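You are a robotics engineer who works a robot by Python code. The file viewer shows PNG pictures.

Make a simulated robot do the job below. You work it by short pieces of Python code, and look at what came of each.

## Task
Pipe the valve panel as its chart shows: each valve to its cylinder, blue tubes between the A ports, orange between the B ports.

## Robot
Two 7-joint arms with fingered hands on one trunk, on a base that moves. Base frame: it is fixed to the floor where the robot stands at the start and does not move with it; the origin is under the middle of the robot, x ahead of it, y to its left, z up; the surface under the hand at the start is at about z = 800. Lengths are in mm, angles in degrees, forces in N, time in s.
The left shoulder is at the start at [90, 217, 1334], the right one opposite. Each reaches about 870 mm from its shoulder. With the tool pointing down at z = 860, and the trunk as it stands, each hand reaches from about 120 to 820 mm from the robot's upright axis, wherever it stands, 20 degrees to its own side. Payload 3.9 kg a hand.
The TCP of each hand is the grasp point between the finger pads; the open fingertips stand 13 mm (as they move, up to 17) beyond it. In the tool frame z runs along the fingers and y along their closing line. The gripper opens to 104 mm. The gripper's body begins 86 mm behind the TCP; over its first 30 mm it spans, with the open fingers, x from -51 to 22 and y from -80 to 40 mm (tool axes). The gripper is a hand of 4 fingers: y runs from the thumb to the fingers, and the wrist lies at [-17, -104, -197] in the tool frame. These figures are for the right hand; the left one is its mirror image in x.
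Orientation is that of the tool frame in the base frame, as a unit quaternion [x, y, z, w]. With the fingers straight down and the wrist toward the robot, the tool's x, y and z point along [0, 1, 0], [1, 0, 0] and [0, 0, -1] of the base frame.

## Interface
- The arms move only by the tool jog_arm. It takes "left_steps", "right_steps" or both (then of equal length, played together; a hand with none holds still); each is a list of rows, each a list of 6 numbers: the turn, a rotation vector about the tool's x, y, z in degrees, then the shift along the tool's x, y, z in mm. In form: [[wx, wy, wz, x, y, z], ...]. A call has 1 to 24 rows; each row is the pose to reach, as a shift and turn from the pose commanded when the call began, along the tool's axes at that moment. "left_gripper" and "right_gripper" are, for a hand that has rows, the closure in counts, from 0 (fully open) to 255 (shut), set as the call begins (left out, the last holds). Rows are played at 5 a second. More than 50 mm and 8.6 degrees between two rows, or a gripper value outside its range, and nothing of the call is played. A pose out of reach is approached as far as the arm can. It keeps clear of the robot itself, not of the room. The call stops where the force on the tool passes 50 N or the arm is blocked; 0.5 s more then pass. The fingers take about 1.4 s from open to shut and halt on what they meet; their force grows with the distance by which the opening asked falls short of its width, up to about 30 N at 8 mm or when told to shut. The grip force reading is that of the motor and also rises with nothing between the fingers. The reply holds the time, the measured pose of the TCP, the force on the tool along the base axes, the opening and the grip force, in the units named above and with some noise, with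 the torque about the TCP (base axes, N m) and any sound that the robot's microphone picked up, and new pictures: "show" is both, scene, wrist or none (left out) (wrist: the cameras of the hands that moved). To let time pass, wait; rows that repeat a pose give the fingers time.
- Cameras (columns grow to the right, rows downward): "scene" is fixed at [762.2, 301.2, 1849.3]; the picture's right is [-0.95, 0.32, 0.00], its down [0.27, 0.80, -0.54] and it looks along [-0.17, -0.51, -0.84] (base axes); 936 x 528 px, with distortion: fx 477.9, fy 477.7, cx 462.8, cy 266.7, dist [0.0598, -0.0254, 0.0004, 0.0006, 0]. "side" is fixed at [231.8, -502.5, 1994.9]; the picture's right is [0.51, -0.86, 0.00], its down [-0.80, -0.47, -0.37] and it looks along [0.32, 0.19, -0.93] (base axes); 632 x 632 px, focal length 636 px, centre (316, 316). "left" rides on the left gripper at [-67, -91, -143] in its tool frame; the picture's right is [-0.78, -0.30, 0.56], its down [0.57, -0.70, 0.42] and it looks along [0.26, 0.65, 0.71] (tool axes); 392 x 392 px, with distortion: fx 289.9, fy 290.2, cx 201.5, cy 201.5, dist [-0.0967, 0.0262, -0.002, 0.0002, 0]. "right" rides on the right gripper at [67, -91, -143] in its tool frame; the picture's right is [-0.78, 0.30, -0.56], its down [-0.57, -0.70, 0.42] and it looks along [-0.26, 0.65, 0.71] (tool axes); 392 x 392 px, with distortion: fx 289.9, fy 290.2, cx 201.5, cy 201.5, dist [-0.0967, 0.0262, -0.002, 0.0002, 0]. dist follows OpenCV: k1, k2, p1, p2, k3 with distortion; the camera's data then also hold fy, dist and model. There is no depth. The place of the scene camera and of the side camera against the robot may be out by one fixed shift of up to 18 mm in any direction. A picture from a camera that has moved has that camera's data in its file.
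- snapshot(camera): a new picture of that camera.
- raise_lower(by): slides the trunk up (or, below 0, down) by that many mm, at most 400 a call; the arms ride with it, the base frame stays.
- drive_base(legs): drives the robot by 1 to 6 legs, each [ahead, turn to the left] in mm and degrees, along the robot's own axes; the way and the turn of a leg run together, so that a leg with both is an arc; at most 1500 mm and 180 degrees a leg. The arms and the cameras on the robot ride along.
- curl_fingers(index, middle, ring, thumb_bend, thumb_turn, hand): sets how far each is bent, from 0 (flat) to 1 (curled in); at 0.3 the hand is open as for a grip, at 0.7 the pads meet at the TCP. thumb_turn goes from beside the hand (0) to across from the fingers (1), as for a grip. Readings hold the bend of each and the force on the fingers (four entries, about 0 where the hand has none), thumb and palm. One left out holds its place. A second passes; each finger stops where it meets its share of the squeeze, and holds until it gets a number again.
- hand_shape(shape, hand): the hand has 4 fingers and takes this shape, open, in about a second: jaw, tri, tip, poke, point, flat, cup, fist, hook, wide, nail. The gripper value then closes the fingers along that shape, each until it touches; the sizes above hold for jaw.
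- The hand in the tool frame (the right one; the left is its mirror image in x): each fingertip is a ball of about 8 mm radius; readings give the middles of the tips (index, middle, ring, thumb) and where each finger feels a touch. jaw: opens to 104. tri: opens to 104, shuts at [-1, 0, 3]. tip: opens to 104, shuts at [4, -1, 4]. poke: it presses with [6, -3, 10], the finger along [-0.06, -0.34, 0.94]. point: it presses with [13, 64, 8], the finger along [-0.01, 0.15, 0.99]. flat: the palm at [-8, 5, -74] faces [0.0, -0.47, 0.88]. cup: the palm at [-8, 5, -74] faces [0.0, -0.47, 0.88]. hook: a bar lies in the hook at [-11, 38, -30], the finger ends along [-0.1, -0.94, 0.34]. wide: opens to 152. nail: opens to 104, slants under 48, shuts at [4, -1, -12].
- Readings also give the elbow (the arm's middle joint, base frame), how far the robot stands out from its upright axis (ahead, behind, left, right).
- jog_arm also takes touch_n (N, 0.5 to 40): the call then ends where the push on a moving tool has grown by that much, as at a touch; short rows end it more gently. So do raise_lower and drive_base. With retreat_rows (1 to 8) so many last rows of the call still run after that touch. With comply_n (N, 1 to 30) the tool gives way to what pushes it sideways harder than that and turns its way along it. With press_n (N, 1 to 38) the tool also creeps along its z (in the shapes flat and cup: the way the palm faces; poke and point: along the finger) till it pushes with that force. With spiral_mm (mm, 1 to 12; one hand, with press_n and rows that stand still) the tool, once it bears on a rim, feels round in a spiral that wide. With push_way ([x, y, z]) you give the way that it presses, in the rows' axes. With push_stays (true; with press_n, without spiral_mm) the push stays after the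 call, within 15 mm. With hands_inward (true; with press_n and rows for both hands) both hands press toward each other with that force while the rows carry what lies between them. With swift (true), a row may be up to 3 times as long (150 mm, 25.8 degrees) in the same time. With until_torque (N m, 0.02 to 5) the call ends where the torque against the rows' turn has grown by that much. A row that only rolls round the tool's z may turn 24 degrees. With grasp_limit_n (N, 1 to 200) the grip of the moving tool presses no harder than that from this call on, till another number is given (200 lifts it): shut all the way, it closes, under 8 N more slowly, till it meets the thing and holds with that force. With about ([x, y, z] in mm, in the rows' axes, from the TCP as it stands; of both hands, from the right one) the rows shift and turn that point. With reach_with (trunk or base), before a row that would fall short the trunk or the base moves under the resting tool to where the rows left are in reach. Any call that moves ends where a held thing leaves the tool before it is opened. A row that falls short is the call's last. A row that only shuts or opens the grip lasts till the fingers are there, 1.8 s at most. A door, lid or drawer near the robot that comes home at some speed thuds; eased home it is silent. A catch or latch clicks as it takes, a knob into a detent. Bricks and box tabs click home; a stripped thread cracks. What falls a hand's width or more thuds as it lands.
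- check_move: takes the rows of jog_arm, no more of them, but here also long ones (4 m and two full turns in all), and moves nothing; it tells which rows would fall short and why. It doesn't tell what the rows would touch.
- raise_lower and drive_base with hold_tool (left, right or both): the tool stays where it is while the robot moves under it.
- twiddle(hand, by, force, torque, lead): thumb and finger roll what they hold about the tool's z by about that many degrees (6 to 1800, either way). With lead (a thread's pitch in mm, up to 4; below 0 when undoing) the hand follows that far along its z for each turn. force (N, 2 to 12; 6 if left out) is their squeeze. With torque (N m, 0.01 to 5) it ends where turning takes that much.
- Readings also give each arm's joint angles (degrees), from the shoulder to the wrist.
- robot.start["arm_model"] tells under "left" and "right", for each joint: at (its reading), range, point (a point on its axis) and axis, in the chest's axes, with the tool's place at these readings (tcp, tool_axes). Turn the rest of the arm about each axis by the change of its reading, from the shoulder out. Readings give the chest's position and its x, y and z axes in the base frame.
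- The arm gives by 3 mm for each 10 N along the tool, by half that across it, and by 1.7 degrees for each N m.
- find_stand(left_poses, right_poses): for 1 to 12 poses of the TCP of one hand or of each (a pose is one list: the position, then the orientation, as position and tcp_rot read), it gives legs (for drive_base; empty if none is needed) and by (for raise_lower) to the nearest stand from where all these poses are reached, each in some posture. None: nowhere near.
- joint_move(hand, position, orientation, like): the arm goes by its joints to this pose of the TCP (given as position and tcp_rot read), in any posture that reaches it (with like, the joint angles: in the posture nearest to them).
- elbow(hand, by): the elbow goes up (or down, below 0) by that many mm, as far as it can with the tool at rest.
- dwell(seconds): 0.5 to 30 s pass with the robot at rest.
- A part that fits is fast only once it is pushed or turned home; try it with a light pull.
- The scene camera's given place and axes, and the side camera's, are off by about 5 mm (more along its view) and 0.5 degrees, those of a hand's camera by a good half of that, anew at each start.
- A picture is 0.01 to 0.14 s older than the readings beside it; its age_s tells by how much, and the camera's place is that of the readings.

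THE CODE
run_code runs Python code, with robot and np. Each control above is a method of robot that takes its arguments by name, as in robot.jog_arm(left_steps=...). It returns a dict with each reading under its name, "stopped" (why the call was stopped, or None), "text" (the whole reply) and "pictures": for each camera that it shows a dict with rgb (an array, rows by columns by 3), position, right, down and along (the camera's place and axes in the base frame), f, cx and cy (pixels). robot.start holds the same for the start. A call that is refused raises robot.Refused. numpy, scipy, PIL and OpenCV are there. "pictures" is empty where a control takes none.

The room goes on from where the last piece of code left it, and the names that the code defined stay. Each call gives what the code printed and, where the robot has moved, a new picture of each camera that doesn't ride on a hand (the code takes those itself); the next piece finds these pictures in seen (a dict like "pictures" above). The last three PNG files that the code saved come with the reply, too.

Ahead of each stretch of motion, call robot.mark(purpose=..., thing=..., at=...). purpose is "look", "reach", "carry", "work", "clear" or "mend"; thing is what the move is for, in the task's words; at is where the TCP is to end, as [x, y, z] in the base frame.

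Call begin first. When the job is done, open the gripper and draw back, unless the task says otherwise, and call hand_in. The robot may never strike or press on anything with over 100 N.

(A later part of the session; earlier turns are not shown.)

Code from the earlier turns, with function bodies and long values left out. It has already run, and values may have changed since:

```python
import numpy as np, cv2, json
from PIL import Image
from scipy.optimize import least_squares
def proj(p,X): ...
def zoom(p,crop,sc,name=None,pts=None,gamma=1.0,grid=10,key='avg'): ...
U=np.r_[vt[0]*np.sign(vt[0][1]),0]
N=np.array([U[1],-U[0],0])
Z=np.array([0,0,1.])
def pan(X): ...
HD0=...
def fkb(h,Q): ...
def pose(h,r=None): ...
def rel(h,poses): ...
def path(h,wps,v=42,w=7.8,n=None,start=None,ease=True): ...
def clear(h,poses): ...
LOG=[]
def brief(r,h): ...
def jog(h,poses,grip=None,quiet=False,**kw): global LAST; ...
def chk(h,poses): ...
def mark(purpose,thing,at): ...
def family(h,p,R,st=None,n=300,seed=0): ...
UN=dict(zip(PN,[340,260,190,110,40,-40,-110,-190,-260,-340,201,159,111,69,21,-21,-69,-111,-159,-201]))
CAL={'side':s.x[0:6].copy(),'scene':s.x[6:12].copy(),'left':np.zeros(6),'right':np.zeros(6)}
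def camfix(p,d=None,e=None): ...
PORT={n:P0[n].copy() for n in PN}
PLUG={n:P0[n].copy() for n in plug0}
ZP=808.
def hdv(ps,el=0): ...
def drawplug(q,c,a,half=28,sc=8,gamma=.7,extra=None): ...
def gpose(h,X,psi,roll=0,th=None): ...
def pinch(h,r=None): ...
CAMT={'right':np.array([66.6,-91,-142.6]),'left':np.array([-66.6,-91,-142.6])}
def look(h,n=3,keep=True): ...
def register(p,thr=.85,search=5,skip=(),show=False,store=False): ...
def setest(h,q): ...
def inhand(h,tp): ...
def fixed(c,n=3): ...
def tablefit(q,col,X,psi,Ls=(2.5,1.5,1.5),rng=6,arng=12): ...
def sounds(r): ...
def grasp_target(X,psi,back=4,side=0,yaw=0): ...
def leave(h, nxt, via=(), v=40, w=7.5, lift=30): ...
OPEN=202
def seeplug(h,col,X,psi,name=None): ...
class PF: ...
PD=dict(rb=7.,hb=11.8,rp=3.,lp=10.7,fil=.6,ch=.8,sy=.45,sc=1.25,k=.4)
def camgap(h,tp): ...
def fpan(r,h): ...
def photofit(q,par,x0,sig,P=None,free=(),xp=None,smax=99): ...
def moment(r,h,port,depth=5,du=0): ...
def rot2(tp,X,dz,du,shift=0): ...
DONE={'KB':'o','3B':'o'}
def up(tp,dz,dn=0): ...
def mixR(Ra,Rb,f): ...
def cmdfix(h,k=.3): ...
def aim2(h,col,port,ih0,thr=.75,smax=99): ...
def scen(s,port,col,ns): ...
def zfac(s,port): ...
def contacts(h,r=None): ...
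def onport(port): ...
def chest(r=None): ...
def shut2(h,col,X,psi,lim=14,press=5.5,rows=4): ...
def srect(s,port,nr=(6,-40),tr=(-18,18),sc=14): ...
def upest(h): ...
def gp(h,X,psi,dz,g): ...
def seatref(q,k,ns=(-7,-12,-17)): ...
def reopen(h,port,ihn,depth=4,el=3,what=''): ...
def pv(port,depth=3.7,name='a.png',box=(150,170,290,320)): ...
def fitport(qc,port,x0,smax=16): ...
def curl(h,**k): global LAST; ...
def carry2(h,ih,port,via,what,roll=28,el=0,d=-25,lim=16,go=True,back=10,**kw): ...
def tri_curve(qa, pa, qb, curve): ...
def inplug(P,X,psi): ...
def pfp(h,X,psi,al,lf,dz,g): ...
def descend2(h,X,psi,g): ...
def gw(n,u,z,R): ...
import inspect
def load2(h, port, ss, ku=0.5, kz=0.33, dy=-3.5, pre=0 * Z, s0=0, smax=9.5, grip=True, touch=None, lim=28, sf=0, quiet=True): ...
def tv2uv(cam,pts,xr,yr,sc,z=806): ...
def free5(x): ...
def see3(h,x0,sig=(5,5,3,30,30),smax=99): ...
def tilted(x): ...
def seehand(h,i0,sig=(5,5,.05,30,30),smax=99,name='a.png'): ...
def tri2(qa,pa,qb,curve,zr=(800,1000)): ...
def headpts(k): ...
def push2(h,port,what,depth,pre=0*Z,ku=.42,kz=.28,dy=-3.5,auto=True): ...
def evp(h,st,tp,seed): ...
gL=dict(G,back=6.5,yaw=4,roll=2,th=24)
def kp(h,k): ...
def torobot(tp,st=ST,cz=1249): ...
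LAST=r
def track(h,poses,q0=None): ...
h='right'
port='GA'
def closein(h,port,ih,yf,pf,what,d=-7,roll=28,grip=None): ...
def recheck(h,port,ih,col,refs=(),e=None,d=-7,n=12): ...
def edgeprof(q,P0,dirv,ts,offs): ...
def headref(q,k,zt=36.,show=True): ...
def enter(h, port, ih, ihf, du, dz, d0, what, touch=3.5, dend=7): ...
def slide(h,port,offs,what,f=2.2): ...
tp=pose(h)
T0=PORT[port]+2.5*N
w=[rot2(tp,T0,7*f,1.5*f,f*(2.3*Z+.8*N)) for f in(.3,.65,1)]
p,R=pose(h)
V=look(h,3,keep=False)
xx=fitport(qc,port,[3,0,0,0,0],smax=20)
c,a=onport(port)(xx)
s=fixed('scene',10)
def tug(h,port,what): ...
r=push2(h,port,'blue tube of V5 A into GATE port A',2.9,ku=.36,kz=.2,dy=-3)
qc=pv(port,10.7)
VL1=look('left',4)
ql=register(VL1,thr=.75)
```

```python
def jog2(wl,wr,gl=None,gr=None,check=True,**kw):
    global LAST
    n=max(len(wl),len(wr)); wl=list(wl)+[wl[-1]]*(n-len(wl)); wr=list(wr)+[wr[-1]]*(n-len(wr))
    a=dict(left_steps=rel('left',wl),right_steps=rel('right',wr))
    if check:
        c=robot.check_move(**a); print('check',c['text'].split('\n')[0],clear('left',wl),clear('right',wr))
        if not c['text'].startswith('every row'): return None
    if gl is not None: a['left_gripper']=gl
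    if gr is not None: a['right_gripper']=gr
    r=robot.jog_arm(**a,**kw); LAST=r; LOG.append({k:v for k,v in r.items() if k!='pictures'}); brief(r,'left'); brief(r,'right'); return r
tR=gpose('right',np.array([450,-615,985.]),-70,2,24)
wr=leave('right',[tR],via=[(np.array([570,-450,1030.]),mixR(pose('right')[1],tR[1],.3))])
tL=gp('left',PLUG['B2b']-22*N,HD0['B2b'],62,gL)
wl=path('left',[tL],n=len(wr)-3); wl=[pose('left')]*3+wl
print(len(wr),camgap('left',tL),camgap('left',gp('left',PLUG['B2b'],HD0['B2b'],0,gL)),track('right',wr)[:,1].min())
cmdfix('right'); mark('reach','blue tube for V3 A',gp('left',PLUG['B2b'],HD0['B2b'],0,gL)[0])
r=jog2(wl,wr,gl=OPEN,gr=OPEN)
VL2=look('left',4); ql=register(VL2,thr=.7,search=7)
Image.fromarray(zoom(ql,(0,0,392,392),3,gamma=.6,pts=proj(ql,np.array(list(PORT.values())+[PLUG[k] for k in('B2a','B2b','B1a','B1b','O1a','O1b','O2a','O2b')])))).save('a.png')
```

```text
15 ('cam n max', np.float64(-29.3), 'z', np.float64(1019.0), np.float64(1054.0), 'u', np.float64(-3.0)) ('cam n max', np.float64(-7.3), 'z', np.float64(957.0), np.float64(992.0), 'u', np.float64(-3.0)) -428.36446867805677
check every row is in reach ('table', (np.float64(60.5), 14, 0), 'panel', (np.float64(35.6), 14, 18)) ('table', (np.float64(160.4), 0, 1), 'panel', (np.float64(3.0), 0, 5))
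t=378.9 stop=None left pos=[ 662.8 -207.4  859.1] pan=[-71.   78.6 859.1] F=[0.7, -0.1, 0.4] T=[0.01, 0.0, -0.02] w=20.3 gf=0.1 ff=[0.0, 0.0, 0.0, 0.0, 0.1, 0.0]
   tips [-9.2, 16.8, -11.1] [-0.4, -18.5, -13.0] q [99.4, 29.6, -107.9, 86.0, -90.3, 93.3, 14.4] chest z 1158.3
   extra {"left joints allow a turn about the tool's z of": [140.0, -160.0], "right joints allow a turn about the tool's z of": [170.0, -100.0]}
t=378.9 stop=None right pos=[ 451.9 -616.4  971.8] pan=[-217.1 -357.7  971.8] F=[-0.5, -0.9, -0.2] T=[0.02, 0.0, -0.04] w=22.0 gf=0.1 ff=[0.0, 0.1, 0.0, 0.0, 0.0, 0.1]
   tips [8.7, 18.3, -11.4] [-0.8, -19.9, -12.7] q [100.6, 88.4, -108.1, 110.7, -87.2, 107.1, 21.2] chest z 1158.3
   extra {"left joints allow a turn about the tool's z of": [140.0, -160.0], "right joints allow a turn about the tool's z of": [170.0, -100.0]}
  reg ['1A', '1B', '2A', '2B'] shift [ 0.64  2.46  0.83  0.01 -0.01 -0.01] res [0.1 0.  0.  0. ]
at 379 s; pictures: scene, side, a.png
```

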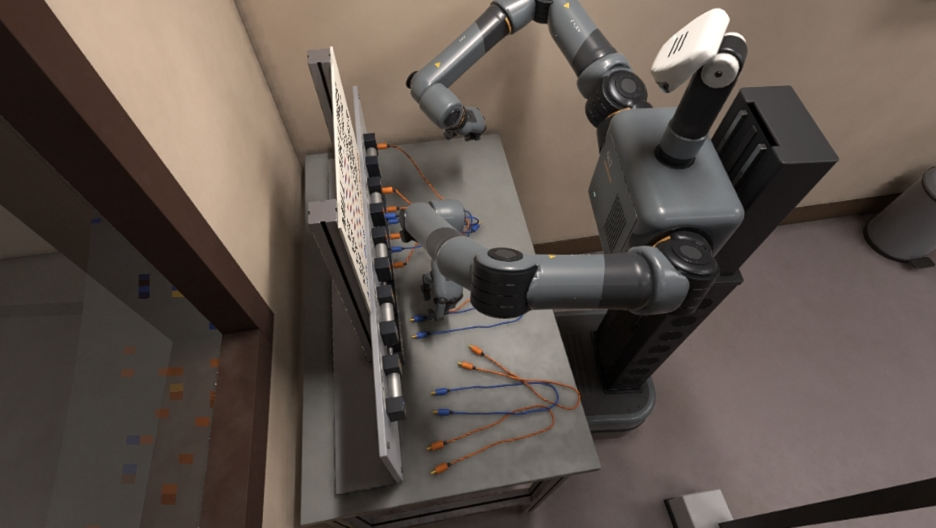

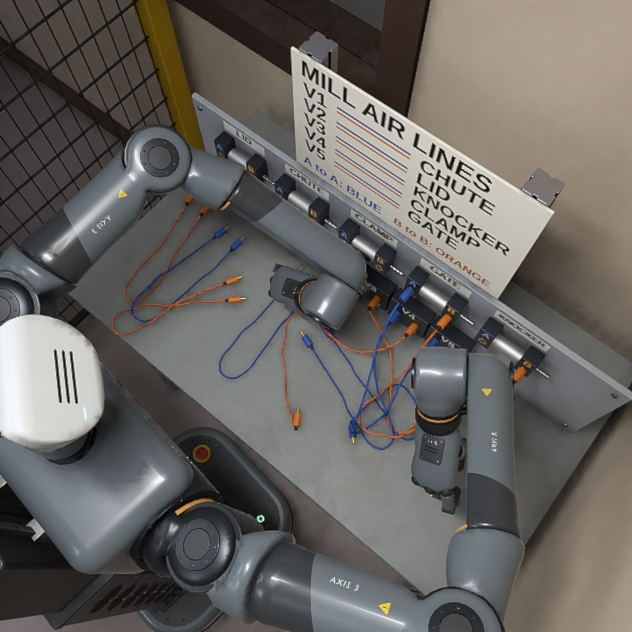

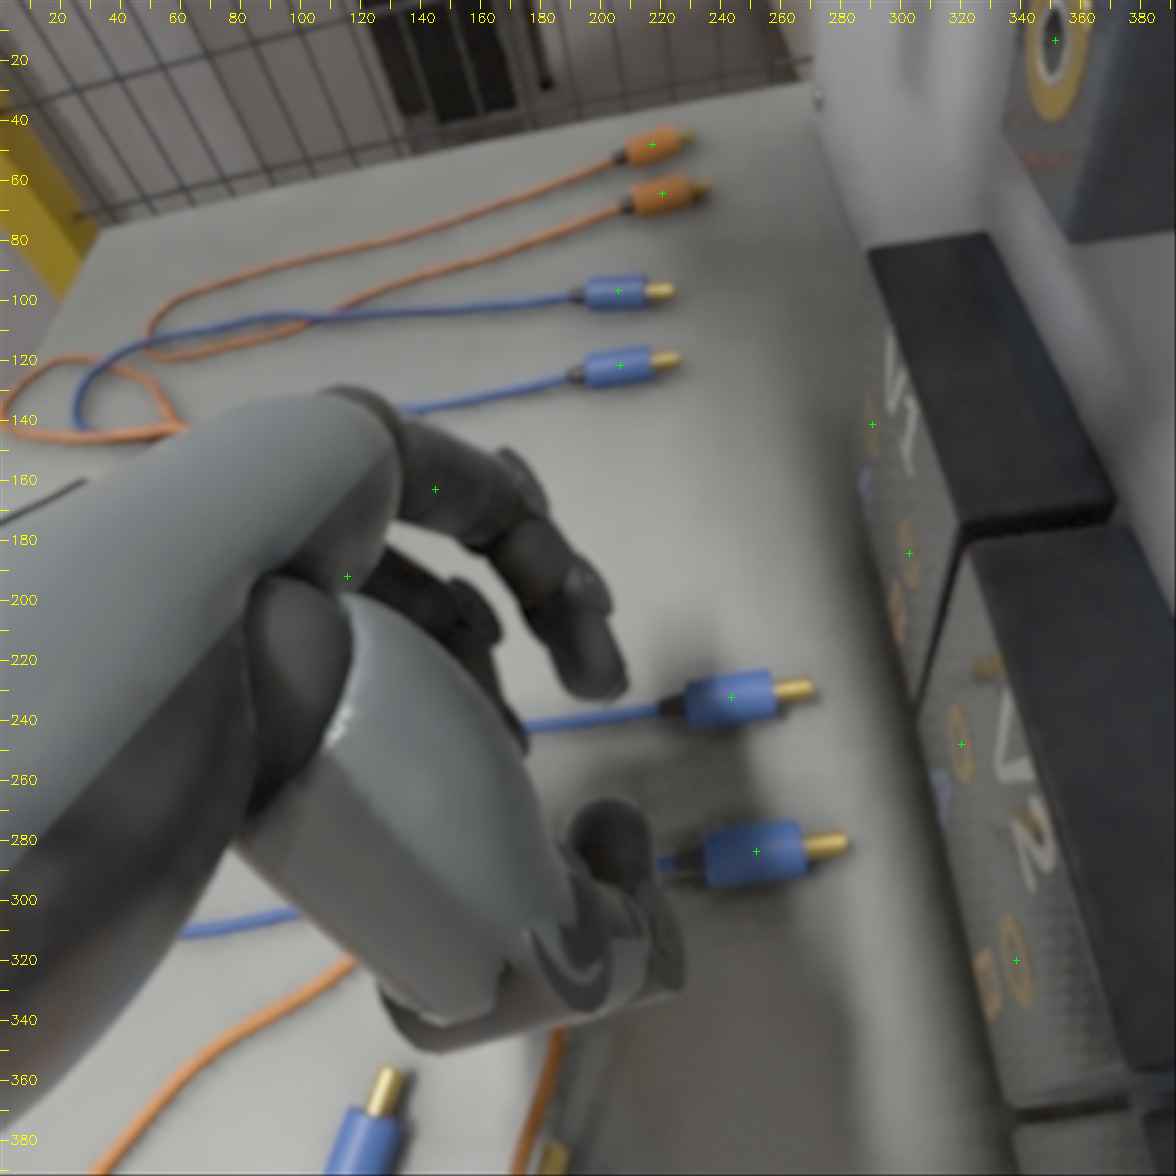

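```python
def armpts(h,q=None):
    cp,Rc=chest(); q=np.array([LAST[h+'_joint angles'] if q is None else q],float); p,R,P,A=fkb(h,q); return P[0]@Rc.T+cp,A[0]@Rc.T
for hh in('left','right'):
    P,A=armpts(hh); print(hh); print(np.c_[pan(P).round(),(A@np.c_[N,U,Z]).round(2)])
s=fixed('scene',4); sd=fixed('side',4)
def marks(hh):
    P,A=armpts(hh); W=P[5]; return np.array([W+t*A[5] for t in(-120,-100,-80,-60,0,60,80,100,120)]+[P[3],P[4],P[6]])
i1=zoom(s,(370,170,530,330),5,gamma=.6,pts=proj(s,marks('left'))); i2=zoom(sd,(200,160,400,360),4,gamma=.6,pts=proj(sd,marks('left')))
Image.fromarray(np.hstack([i1,i2])).save('a.png')
i1=zoom(s,(390,0,550,160),5,gamma=.6,pts=proj(s,marks('right'))); i2=zoom(sd,(380,330,580,530),4,gamma=.6,pts=proj(sd,marks('right')))
Image.fromarray(np.hstack([i1,i2])).save('b.png')
```

```text
left
[[-496.    203.   1158.     -0.11   -0.95   -0.3 ]
 [-469.    263.   1181.     -0.19   -0.27    0.94]
 [-384.    267.   1200.     -0.98   -0.05   -0.22]
 [-182.    253.   1228.      0.15    0.55   -0.82]
 [-129.    166.   1179.     -0.23    0.83    0.52]
 [-135.    -32.   1043.      0.96    0.11    0.26]
 [-127.      1.   1000.     -0.14   -0.6     0.79]]
right
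[[-530.   -102.   1158.     -0.11   -0.95    0.3 ]
 [-517.   -166.   1182.      0.15   -0.31   -0.94]
 [-498.   -246.   1211.      0.22   -0.92    0.34]
 [-425.   -427.   1272.      0.16    0.37    0.91]
 [-319.   -401.   1243.      0.82    0.46   -0.33]
 [-161.   -243.   1155.     -0.54    0.82   -0.19]
 [-184.   -268.   1112.     -0.42   -0.45   -0.79]]
at 379 s; pictures: a.png, b.png
```

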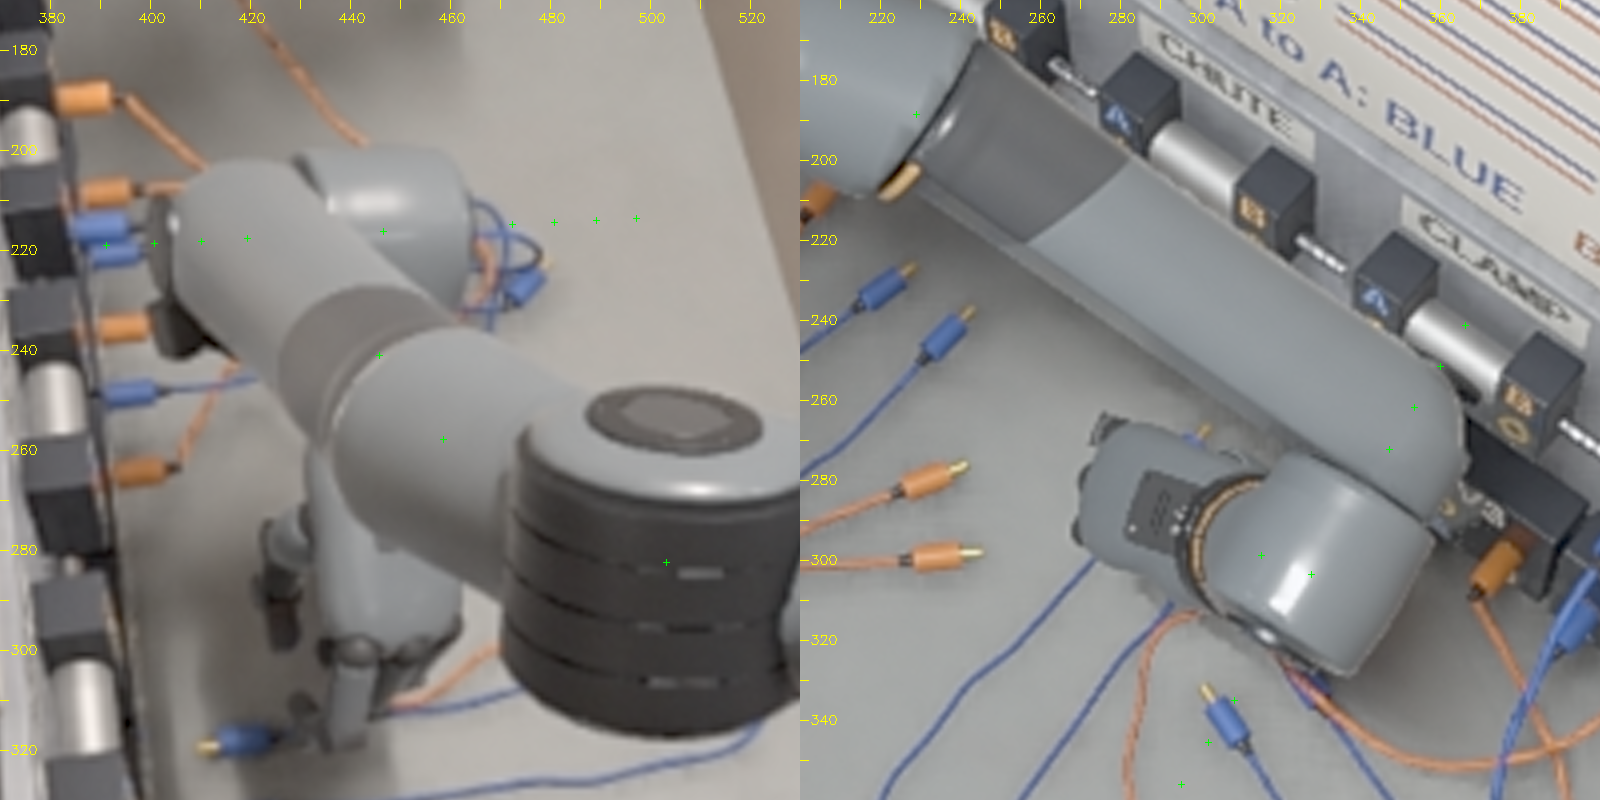

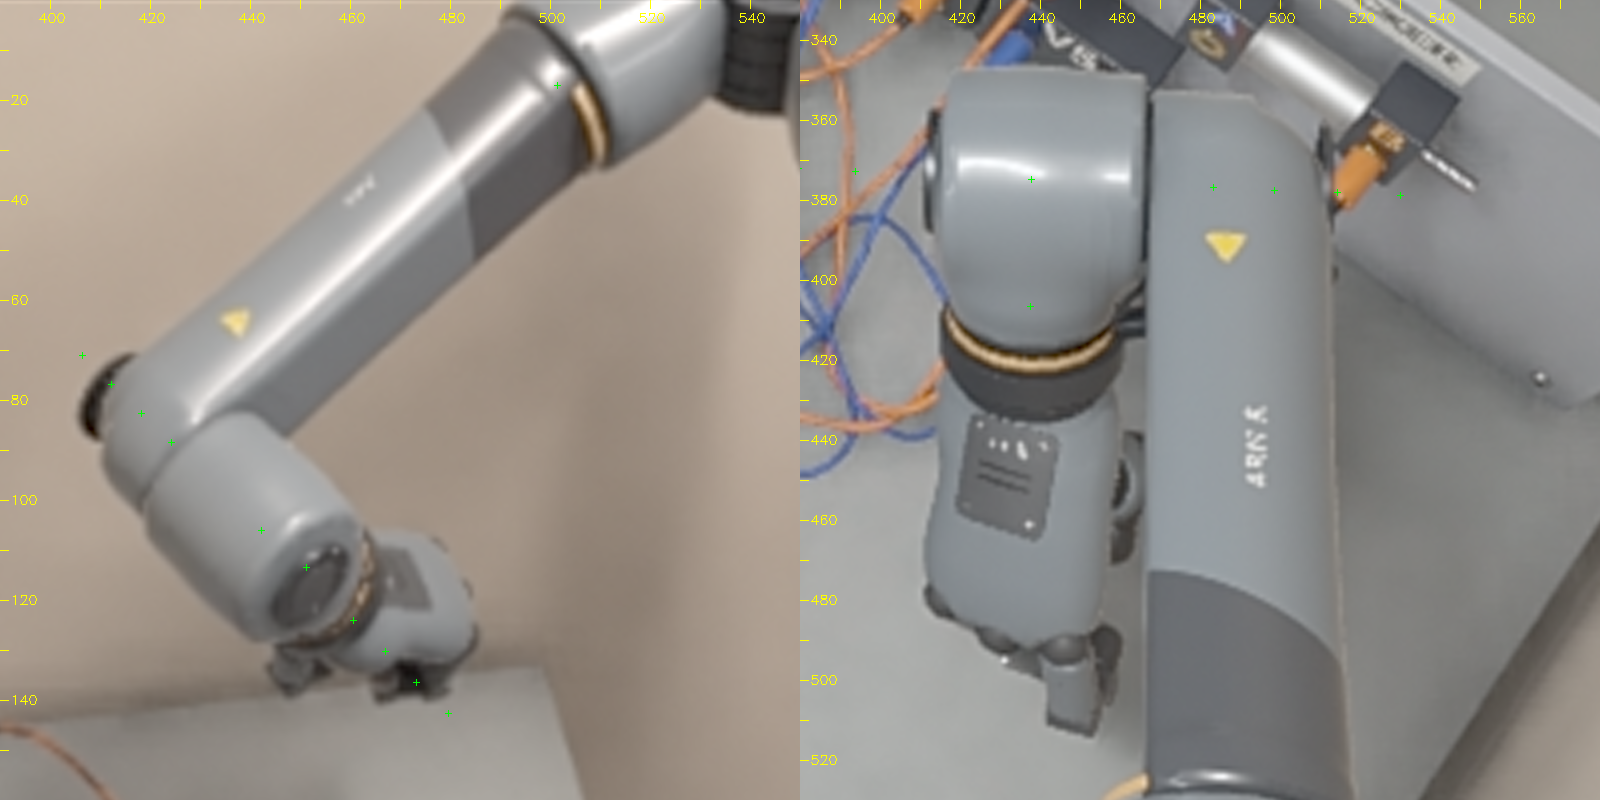

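```python
def forearm(h,q):
    P,A=armpts(h,q); sg=1 if h=='left' else -1
    a,b=P[4],P[5]+68*sg*A[5]; t=np.linspace(0,1,9)[:,None]
    return np.vstack([a+(b-a)*t,P[5],P[3]]),np.r_[np.linspace(40,36,9),42,62]
def armclear(h,q):
    X,rad=forearm(h,q); X=pan(X); best=(1e9,'')
    B={'heads':((0,-385,955),(30,355,1015)),'plate':((30,-440,800),(45,440,1055)),'chart':((42,-250,1050),(90,200,1340)),'wall':((-2000,-900,0),(500,-543,2500)),'fence':((-2000,745,0),(500,900,2500))}
    for k in DONE:
        if not k[0].isdigit(): B[k]=((-33,UN[k]-7,968),(0,UN[k]+7,982))
    for k,(lo,hi) in B.items():
        d=np.linalg.norm(np.maximum(0,np.maximum(np.array(lo)-X,X-np.array(hi))),axis=1)-rad; best=min(best,(round(float(d.min())),k))
    return best
cur=pose('left'); q0=None
for k in ['B2b','3A','O3b','MB','O2b','2B','B1b','2A','O1b','1B','B3b','1A','O1a','CB','B3a','CA','O2a','LB','B1a','LA']:
    t=kp('left',k); w=path('left',[up(cur,40,-60),up(t,40,-60),t],start=cur); T=track('left',w,q0); q0=T[-1,5:]; cur=t
    Q,E=family('left',*t,n=120); ok=(Q[:,5]>0)&(Q[:,4]<0); cl=[armclear('left',q_)[0] for q_ in Q[ok]]; i=int(np.argmax(cl)) if cl else None
    print(k,armclear('left',q0),'q',q0.round().astype(int),'m',T[-1,3].round(),'| best',(cl[i],Q[ok][i].round().astype(int)) if cl else None)
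```

```text
B2b (12, 'heads') q [  93   23 -111   75  -94   88   12] m 27.0 | best (16, array([  63,   26,  -70,   78, -135,  114,    1]))
3A (15, 'plate') q [ 93  30 -99  75 -90  75  12] m 40.0 | best (31, array([  45,   11,  -31,   82, -161,  114,  -13]))
O3b (137, 'GB') q [  90   -6 -104   63  -69   96   58] m 17.0 | best (141, array([ 129,  -22, -138,   71,  -11,   73,   34]))
MB (25, 'chart') q [ 99  31 -89  74 -86  88  10] m 27.0 | best (39, array([ 138,   13, -146,   80,  -24,   55,  -11]))
O2b (187, 'heads') q [  93   53 -119  130 -134   81    7] m 14.0 | best (198, array([  57,   65,  -84,  133, -148,   96,  -15]))
2B (15, 'plate') q [ 87  39 -94  83 -97  78  11] m 37.0 | best (27, array([  47,   24,  -39,   87, -146,  111,   -7]))
B1b (41, 'heads') q [  86   58 -110  104 -112   86   10] m 29.0 | best (51, array([  42,   57,  -56,  107, -142,  111,   -9]))
2A (16, 'plate') q [ 86  46 -95  89 -97  76  10] m 39.0 | best (31, array([  40,   27,  -32,   93, -149,  113,  -13]))
O1b (6, 'heads') q [  83   71 -110   99 -113   81    2] m 34.0 | best (14, array([  47,   72,  -65,  101, -130,   98,   -8]))
1B (17, 'plate') q [ 86  54 -97  94 -98  73   7] m 42.0 | best (36, array([  33,   29,  -25,   98, -153,  114,  -20]))
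B3b (-28, 'heads') q [ 80  12 -98  51 -66  99  64] m 16.0 | best (-18, array([ 106,    1, -146,   58,  -12,   81,   46]))
1A (19, 'plate') q [ 85  61 -97  97 -99  72   4] m 43.0 | best (39, array([  28,   32,  -19,  102, -153,  114,  -25]))
O1a (-2, 'heads') q [  80   75 -109   96 -111   81    1] m 34.0 | best (30, array([  13,   52,  -14,  102, -162,  114,  -32]))
CB (28, 'chart') q [ 97  58 -92  96 -88  84   4] m 31.0 | best (37, array([ 136,   41, -145,   98,  -49,   52,   -9]))
B3a (-42, 'GA') q [  82    1 -105   29  -60  103   53] m 7.0 | best (-42, array([  96,   -4, -146,   36,  -15,   93,   45]))
CA (33, 'chart') q [ 95  72 -94 103 -89  82  -3] m 33.0 | best (40, array([  49,   55,  -32,  103, -121,  114,  -12]))
O2a (152, 'heads') q [  86   59 -111  124 -129   86    7] m 20.0 | best (165, array([  20,   55,  -43,  129, -163,  111,  -33]))
LB (73, 'chart') q [ 97  83 -99 105 -89  78 -12] m 37.0 | best (85, array([  37,   60,  -19,  105, -123,  114,  -22]))
B1a (63, 'heads') q [  84   70 -111  112 -124   80   -1] m 32.0 | best (90, array([  13,   54,  -25,  117, -163,  108,  -39]))
LA (121, 'plate') q [  99   94 -105  105  -89   75  -23] m 39.0 | best (123, array([  25,   64,   -6,  104, -124,  112,  -33]))
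at 379 s; pictures: none, as the robot has not moved
```

```python
def tipimg(h,V=None,sc=7):
    V=V or look(h,4,keep=False); qc=camfix(V); p,R=V['tcp']; T=np.array(V['tips'])[[0,3]]@R.T+p; pts=[]
    for c in T:
        v=c-qc['position']; v/=np.linalg.norm(v); a=np.cross(v,Z+.3*U); a/=np.linalg.norm(a); b=np.cross(v,a); th=np.linspace(0,2*np.pi,16,endpoint=False)
        pts+= [c]+list(c+8*(np.outer(np.cos(th),a)+np.outer(np.sin(th),b)))
    box=(175,200,245,300) if h=='right' else (165,200,235,300)
    im=zoom(qc,box,sc,gamma=.55,pts=proj(qc,np.array(pts))); return im,proj(qc,T)
iR,uR=tipimg('right'); iL,uL=tipimg('left',VL2); print(uR.round(1),uL.round(1))
Image.fromarray(np.hstack([iR,iL])).save('a.png')
```

```text
[[213.4 225.2]
 [209.5 284. ]] [[197.4 220.9]
 [201.6 277.3]]
at 379 s; pictures: a.png
```

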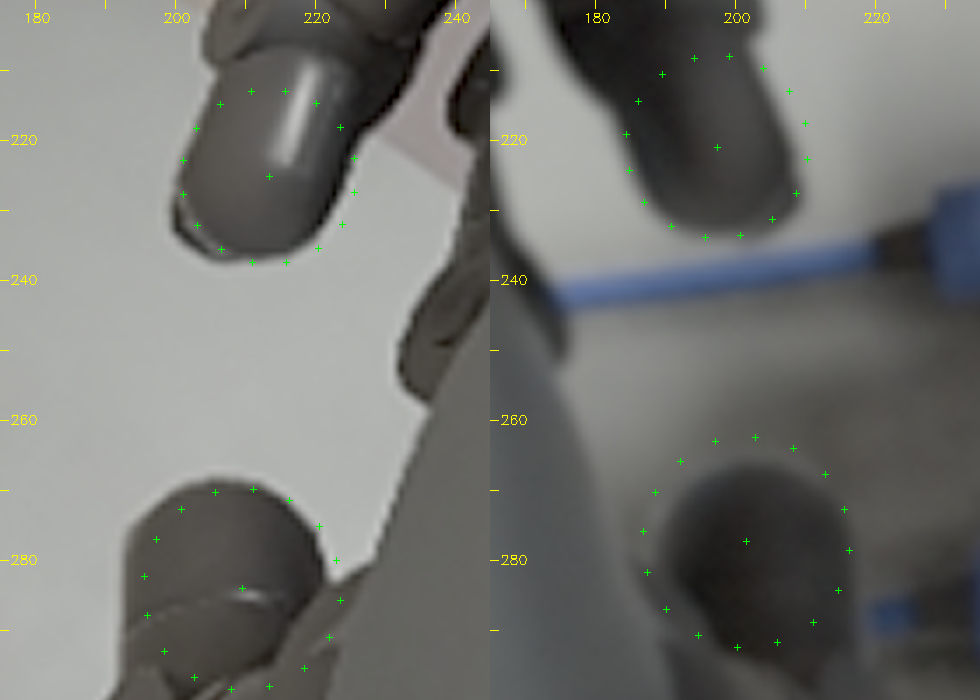

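```python
TS=np.array([L['right_fingertips'] for L in LOG if L.get('right_shape')=='nail' and L['right_grip_force']<1 and 20<L['right_gripper_width']<24]); Tm=TS.mean(0)[[0,3]]; print(len(TS),Tm.round(2))
VR=look('right',2,keep=False); qr=camfix(VR); p,R=VR['tcp']; ur=proj(qr,Tm@R.T+p); obsR=np.array([[212.3,224.6],[207.3,283.]]); print('right resid',(obsR-ur).round(1))
obsL=np.array([[197,221],[203,280.6]])-(obsR-ur)*[-1,1]
TmL=Tm*[-1,1,1]
obs=[]
for V_,ks in ((VL1,('O1a','O1b','B1a','B1b','O2a')),(VL2,('O1a','O1b','B1a','B1b','B2a','B2b'))):
    q_=register(V_,thr=.7,search=7); o=[(PORT[n],uv,.25) for n,uv in q_['rings'].items()]
    for k in ks:
        X_,p_=tablefit(q_,k[0].lower(),PLUG[k],HD0[k],Ls=(2.5,1.5,1.5),rng=4.5,arng=6); o.append((PLUG[k],proj(q_,X_)[0],.6))
    obs.append((V_,o))
def resL(z):
    d=z[:6]; out=[d[:3]/4,d[3:]/.3]
    for i,(V_,o) in enumerate(obs):
        e=z[6+6*i:12+6*i]; q_=camfix(V_,d,e); out+=[e[:3]/.8,e[3:]/.08]+[(proj(q_,X_)[0]-uv)/sg_ for X_,uv,sg_ in o]
    p,R=VL2['tcp']; out.append(((proj(camfix(VL2,d),TmL@R.T+p)-obsL)/.7).ravel())
    return np.concatenate(out)
sol=least_squares(resL,np.r_[CAL['left'],np.zeros(12)]); print(sol.x.round(2).reshape(3,6),np.abs(sol.fun).max().round(1),sol.fun[-4:].round(1),np.sqrt(np.diag(np.linalg.inv(sol.jac.T@sol.jac)))[:6].round(2))
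```

```text
38 [[  8.86  17.78 -11.6 ]
 [  0.52 -19.56 -12.99]]
right resid [[-0.8 -0.9]
 [-0.9  0.8]]
  no rings
  plug [734.1  121.21   7.72] pan [-51. 414.] [34]
  plug [728.77  77.54  -0.52] pan [-49. 370.] [35]
  plug [697.11  16.89 -18.27] pan [-71. 306.] [35]
  plug [689.51 -27.05  -9.2 ] pan [-72. 261.] [37]
  plug [615.51 -64.46 -35.95] pan [-139.  213.] [43]
  reg ['1A', '1B', '2A', '2B'] shift [ 0.64  2.46  0.83  0.01 -0.01 -0.01] res [0.1 0.  0.  0. ]
  plug [735.79 122.41   5.6 ] pan [-49. 416.] [39]
  plug [730.32  79.01  -0.43] pan [-48. 372.] [32]
  plug [698.57  18.7  -18.46] pan [-70. 308.] [37]
  plug [691.04 -25.41  -7.53] pan [-71. 263.] [35]
  plug [ 694.72 -168.85   -5.62] pan [-45. 122.] [34]
  plug [ 689.8  -212.18   -6.53] pan [-44.  78.] [29]
[[ 2.04  1.79  0.38  0.07 -0.35 -0.07]
 [ 0.32  0.14  0.1   0.01 -0.02 -0.01]
 [ 0.36  1.34  0.05  0.02 -0.02 -0.  ]] 1.7 [-0.4 -0.7  0.1  1.5] [0.65 0.52 0.68 0.12 0.18 0.09]
at 379 s; pictures: none, as the robot has not moved
```

```python
CAL['left']=sol.x[:6].copy(); h='left'; g=dict(gL); port='3A'
ql=register(VL2,thr=.7,search=7); setest(h,ql)
X,psi=tablefit(ql,'b',PLUG['B2b'],HD0['B2b'],rng=3,arng=6); PLUG['B2b'],HD0['B2b']=X,psi
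g['yaw']=2
tgt=gp(h,X,psi,14,g); w=path(h,[up(tgt,18,-4),tgt],v=22); T=track(h,w); print(armclear(h,T[-1,5:]),camgap(h,tgt)); c=chk(h,w)
r=jog(h,w,touch_n=6); print(armclear(h,r['left_joint angles']))
q,X,psi=seeplug(h,'b',X,psi); print('pinch off',(pinch(h)-grasp_target(X,psi,g['back'])[0]).round(1))
xx,pf,PL_,rms=photofit(q,lambda x:(np.array([x[0],x[1],ZP]),hdv(x[2])),[X[0],X[1],psi],[3,3,10],free=('sy','sc')); print(xx.round(2),rms)
Image.fromarray(np.hstack([drawplug(q,X,hdv(psi),half=45,sc=6,gamma=.55),cv2.resize(q['rgb'],(540,540))])).save('a.png'); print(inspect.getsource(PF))
```

```text
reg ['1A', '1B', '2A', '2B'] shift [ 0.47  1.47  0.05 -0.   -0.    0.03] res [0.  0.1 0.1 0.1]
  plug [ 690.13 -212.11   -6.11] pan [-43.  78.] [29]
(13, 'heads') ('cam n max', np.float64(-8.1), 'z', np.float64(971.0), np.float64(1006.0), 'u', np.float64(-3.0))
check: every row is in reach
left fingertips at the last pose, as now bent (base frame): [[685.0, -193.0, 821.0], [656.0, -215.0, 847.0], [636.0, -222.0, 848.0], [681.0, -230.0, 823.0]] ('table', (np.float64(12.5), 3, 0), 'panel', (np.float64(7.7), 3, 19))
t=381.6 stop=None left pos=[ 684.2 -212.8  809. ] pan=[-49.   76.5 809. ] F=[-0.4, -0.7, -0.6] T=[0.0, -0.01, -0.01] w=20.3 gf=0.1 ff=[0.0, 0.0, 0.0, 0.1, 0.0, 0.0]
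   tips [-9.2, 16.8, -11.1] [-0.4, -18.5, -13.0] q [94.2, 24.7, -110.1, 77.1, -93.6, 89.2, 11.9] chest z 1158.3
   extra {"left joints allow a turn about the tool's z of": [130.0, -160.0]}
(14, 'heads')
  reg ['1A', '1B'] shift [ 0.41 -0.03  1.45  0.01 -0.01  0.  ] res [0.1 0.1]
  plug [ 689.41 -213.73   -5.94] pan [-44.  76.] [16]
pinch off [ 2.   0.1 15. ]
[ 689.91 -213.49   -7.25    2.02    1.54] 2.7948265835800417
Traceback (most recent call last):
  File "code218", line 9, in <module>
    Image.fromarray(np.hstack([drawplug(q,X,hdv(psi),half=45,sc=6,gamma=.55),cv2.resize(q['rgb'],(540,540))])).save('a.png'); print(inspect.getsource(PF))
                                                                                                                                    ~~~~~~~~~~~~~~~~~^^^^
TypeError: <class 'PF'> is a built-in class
at 382 s; pictures: scene, side, a.png
```

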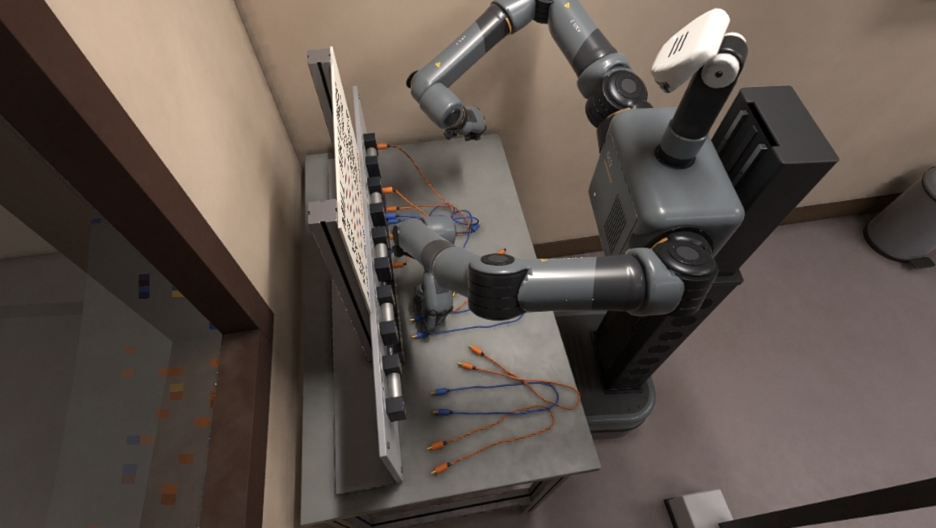

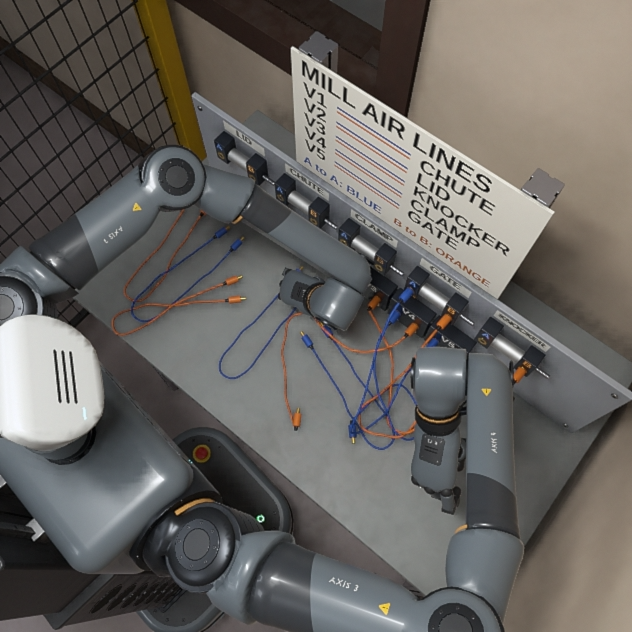

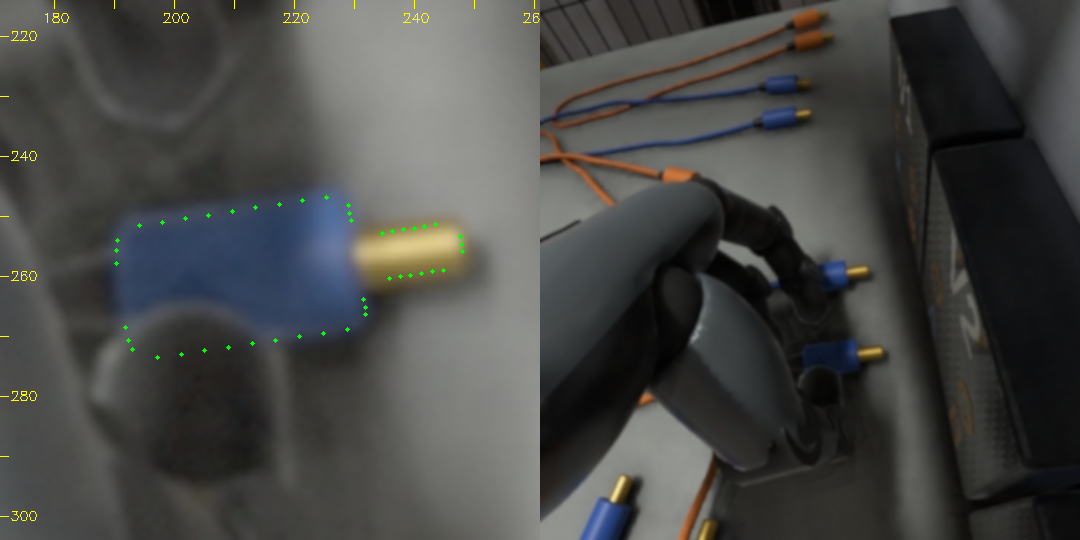

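```python
PD_L=dict(PD,sy=1.4,sc=1.6)
def photofit(q,par,x0,sig,P=None,free=(),xp=None,smax=99):
    P=dict(P or (PD_L if q.get('hand')=='left' else PD)); x0=np.array(x0,float); pf=PF(q,*par(x0)); n=len(x0); xp=x0 if xp is None else np.array(xp,float)
    pf.m&=pf.S0<smax
    def f(x):
        P.update(zip(free,x[n:])); return np.r_[pf.res(*par(x[:n]),P)/8,(x[:n]-xp)/np.array(sig)]
    s=least_squares(f,np.r_[x0,[P[k] for k in free]],loss='soft_l1',x_scale=np.r_[[.1]*n,[.1]*len(free)],max_nfev=40)
    f(s.x); return s.x,pf,P,float(np.sqrt(np.mean((s.fun[:-n]*8)**2)))
def phtable(q,X,psi):
    xx,pf,P,rms=photofit(q,lambda x:(np.array([x[0],x[1],ZP]),hdv(x[2])),[X[0],X[1],psi],[3,3,10]); print('  photo',xx.round(2),round(rms,1)); return np.r_[xx[:2],ZP],xx[2]
X,psi=phtable(q,X,psi); g=dict(gL,yaw=3,roll=3)
r=descend2(h,X,psi,g)
q,ih,im=shut2(h,'b',X,psi,lim=16)
x,pf,P,rms=photofit(q,inhand(h,q['tp']),ih,[5,5,.05,30,3]); print(x.round(2),rms)
Image.fromarray(np.hstack([im,cv2.resize(q['rgb'],(540,540))])).save('a.png')
```

```text
photo [ 689.73 -213.42   -7.22] 2.9
t=383.2 stop=stopped in row 6 (left hand): the force on the tool changed by as much as was asked; the commanded pose now lies on the row's line, as far along as the tool got left pos=[ 682.8 -212.2  796.4] pan=[-50.5  76.9 796.4] F=[-0.7, -1.0, 0.2] T=[-0.03, 0.0, -0.01] w=21.9 gf=0.1 ff=[0.7, 0.1, 0.0, 0.1, 0.1, 0.0]
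   tips [-9.0, 18.4, -12.1] [0.1, -20.1, -13.5] q [92.9, 24.4, -110.4, 76.9, -94.2, 87.9, 12.5] chest z 1158.3
   extra {'left_touch': [[-5.1, 21.6, -5.1], None, None, None], "left joints allow a turn about the tool's z of": [130.0, -160.0], 'stopped in row 6 (left hand)': "the force on the tool changed by as much as was asked; the commanded pose now lies on the row's line, as far along as the tool got"}
   pinch height 1.2 off [-0.9 -0.3] [[-5.1, 21.6, -5.1], None, None, None]
t=384.9 stop=None left pos=[ 683.3 -211.1  793.8] pan=[-50.2  78.1 793.8] F=[0.7, 0.3, 5.6] T=[-0.02, 0.04, 0.02] w=9.1 gf=15.8 ff=[14.2, 0.1, 0.0, 0.1, 16.3, 0.0]
   tips [-8.2, 9.2, -13.4] [0.2, -13.8, -15.4] q [92.7, 24.2, -110.5, 76.4, -94.4, 87.7, 12.4] chest z 1157.0
   extra {'left_mean force': [1.02, -0.06, 4.61], 'left_touch': [[-5.7, 5.7, -11.5], None, None, [-1.0, -8.1, -11.9]], 'right_mean force': [-0.21, 0.14, -0.09], "left joints allow a turn about the tool's z of": [130.0, -160.0]}
  plug [ 687.67 -213.11  -12.55] pan [-46.  77.] [19]
  gripped [ 5.31 -1.32  0.78 -8.57  0.46] [array([-0.3,  7.8, -0.7]), array([-1.8, -6.7, -1.4])]
[ 6.07 -2.2   0.78 -7.97  1.64] 3.121553072635883
at 385 s; pictures: scene, side, a.png
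```

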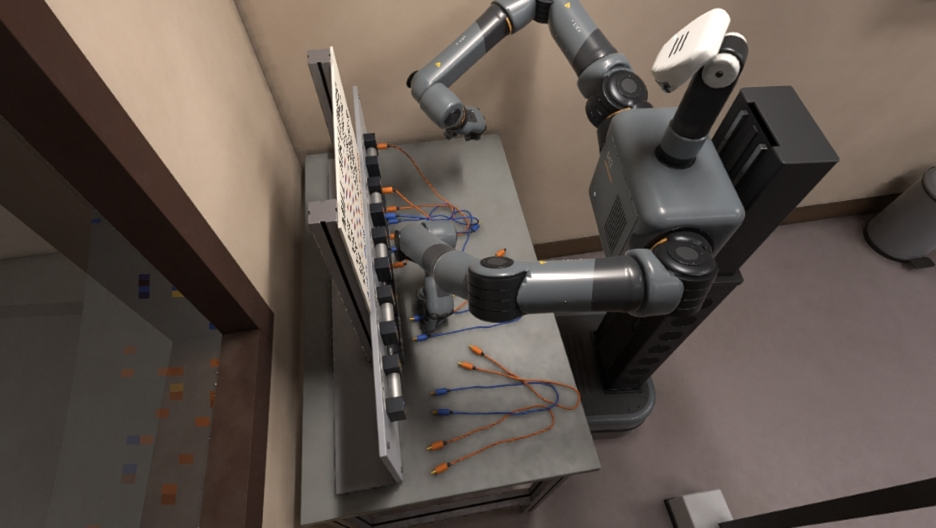

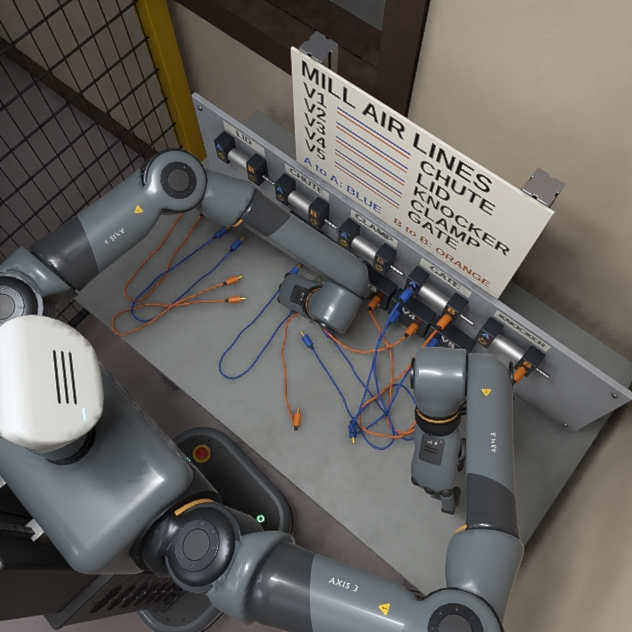

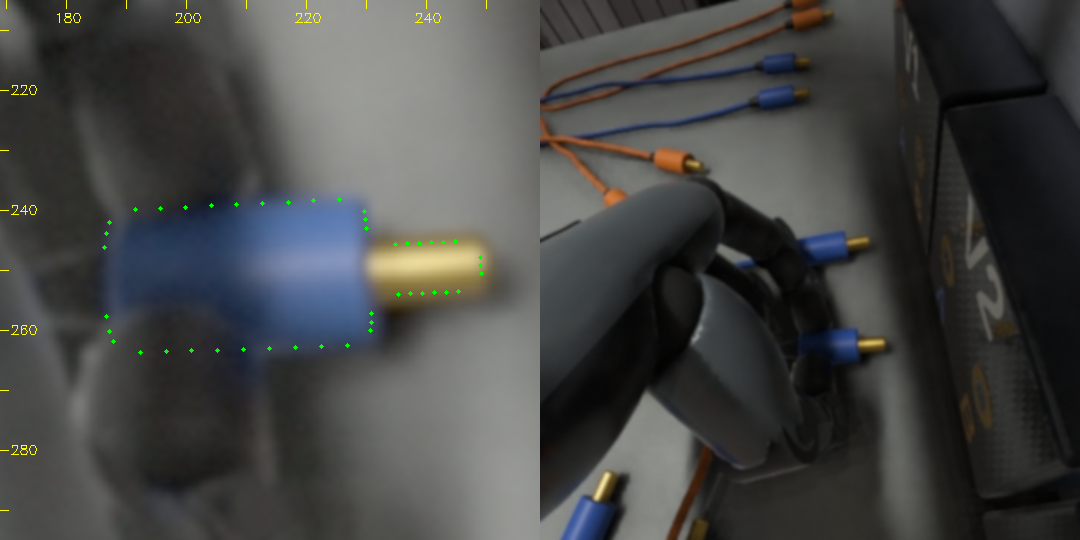

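```python
ih=np.array([6.0,-2.6,-1.2,-8,1.6])
w=carry2(h,ih,'3A',[((664,-235,850),.5)],'blue tube to V3 port A',d=-30,back=0,go=False,v=30,w=6)
T=track(h,w); print([armclear(h,t[5:])[0] for t in T],[camgap(h,a)[1].round() for a in w],[camgap(h,a)[3] for a in w])
r=carry2(h,ih,'3A',[((664,-235,850),.5)],'blue tube to V3 port A',d=-30,back=0,v=30,w=6)
print(contacts(h),armclear(h,r['left_joint angles']))
ih[2]=.75*upest(h)
q,x,im=aim2(h,'b',port,ih,thr=.7)
for k in('3B',): seatref(q,k)
s=fixed('scene',12); print(scen(s,port,'p',(-31,-33,-35,-37)), zfac(s,port), scen(s,'3B','o',(-8,-12,-16,-20)))
Image.fromarray(im).save('a.png'); Image.fromarray(srect(s,port,nr=(6,-70))).save('b.png')
```

```text
8
check: every row is in reach
left fingertips at the last pose, as now bent (base frame): [[662.0, -283.0, 850.0], [634.0, -283.0, 887.0], [615.0, -290.0, 891.0], [659.0, -305.0, 861.0]] ('table', (np.float64(1.5), 0, 0), 'panel', (np.float64(9.2), 0, 19))
[14, 14, 20, 38, 44, 43, 39, 36] [np.float64(-10.0), np.float64(-10.0), np.float64(-14.0), np.float64(-20.0), np.float64(-19.0), np.float64(-16.0), np.float64(-12.0), np.float64(-10.0)] [np.float64(962.0), np.float64(971.0), np.float64(990.0), np.float64(1017.0), np.float64(1027.0), np.float64(1028.0), np.float64(1026.0), np.float64(1024.0)]
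8
check: every row is in reach
left fingertips at the last pose, as now bent (base frame): [[662.0, -283.0, 850.0], [634.0, -283.0, 887.0], [615.0, -290.0, 891.0], [659.0, -305.0, 861.0]] ('table', (np.float64(1.5), 0, 0), 'panel', (np.float64(9.2), 0, 19))
t=387.2 stop=None left pos=[ 659.3 -299.3  844. ] pan=[-60.4 -12.8 844. ] F=[0.0, -0.8, -1.2] T=[0.0, 0.01, -0.02] w=8.1 gf=7.1 ff=[5.5, 0.0, 0.1, 0.1, 5.5, 0.0]
   tips [-8.2, 8.8, -12.6] [-0.8, -15.6, -13.7] q [92.7, 32.1, -98.8, 83.4, -89.1, 75.7, 15.0] chest z 1156.9
   extra {'left_touch': [[-6.0, 4.0, -11.7], None, None, [-1.7, -8.9, -13.0]], "left joints allow a turn about the tool's z of": [130.0, -330.0]}
[array([ 0.2,  6.2, -0.2]), array([-1.5, -7.4, -0.1])] (37, 'heads')
  reg ['1B', '2A', '2B', '3A'] shift [ 0.31  0.78 -0.2  -0.01 -0.    0.01] res [0.2 0.1 0.1 0.1]
  edge [  6.2  -1.6  -0.1 -10.3   1.6] photo [  6.07  -1.9   -0.11 -10.67   1.28] rms 1.0 
  tip rel port [-30.84   1.49   1.4 ] axis [-2.8  1.1]
   3B seen at du,width [(np.float64(-0.25), np.float32(14.2)), (np.float64(-0.27), np.float32(14.3)), (np.float64(-0.14), np.float32(14.4))] rear end n -23.6
[(2.8, 30), (3.0, 40), (3.1, 43), (3.2, 36)] [-0.61698105  0.05978237] [(-1.2, 68), (-1.3, 70), (-1.2, 73), (-0.9, 67)]
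at 387 s; pictures: scene, side, a.png, b.png
```

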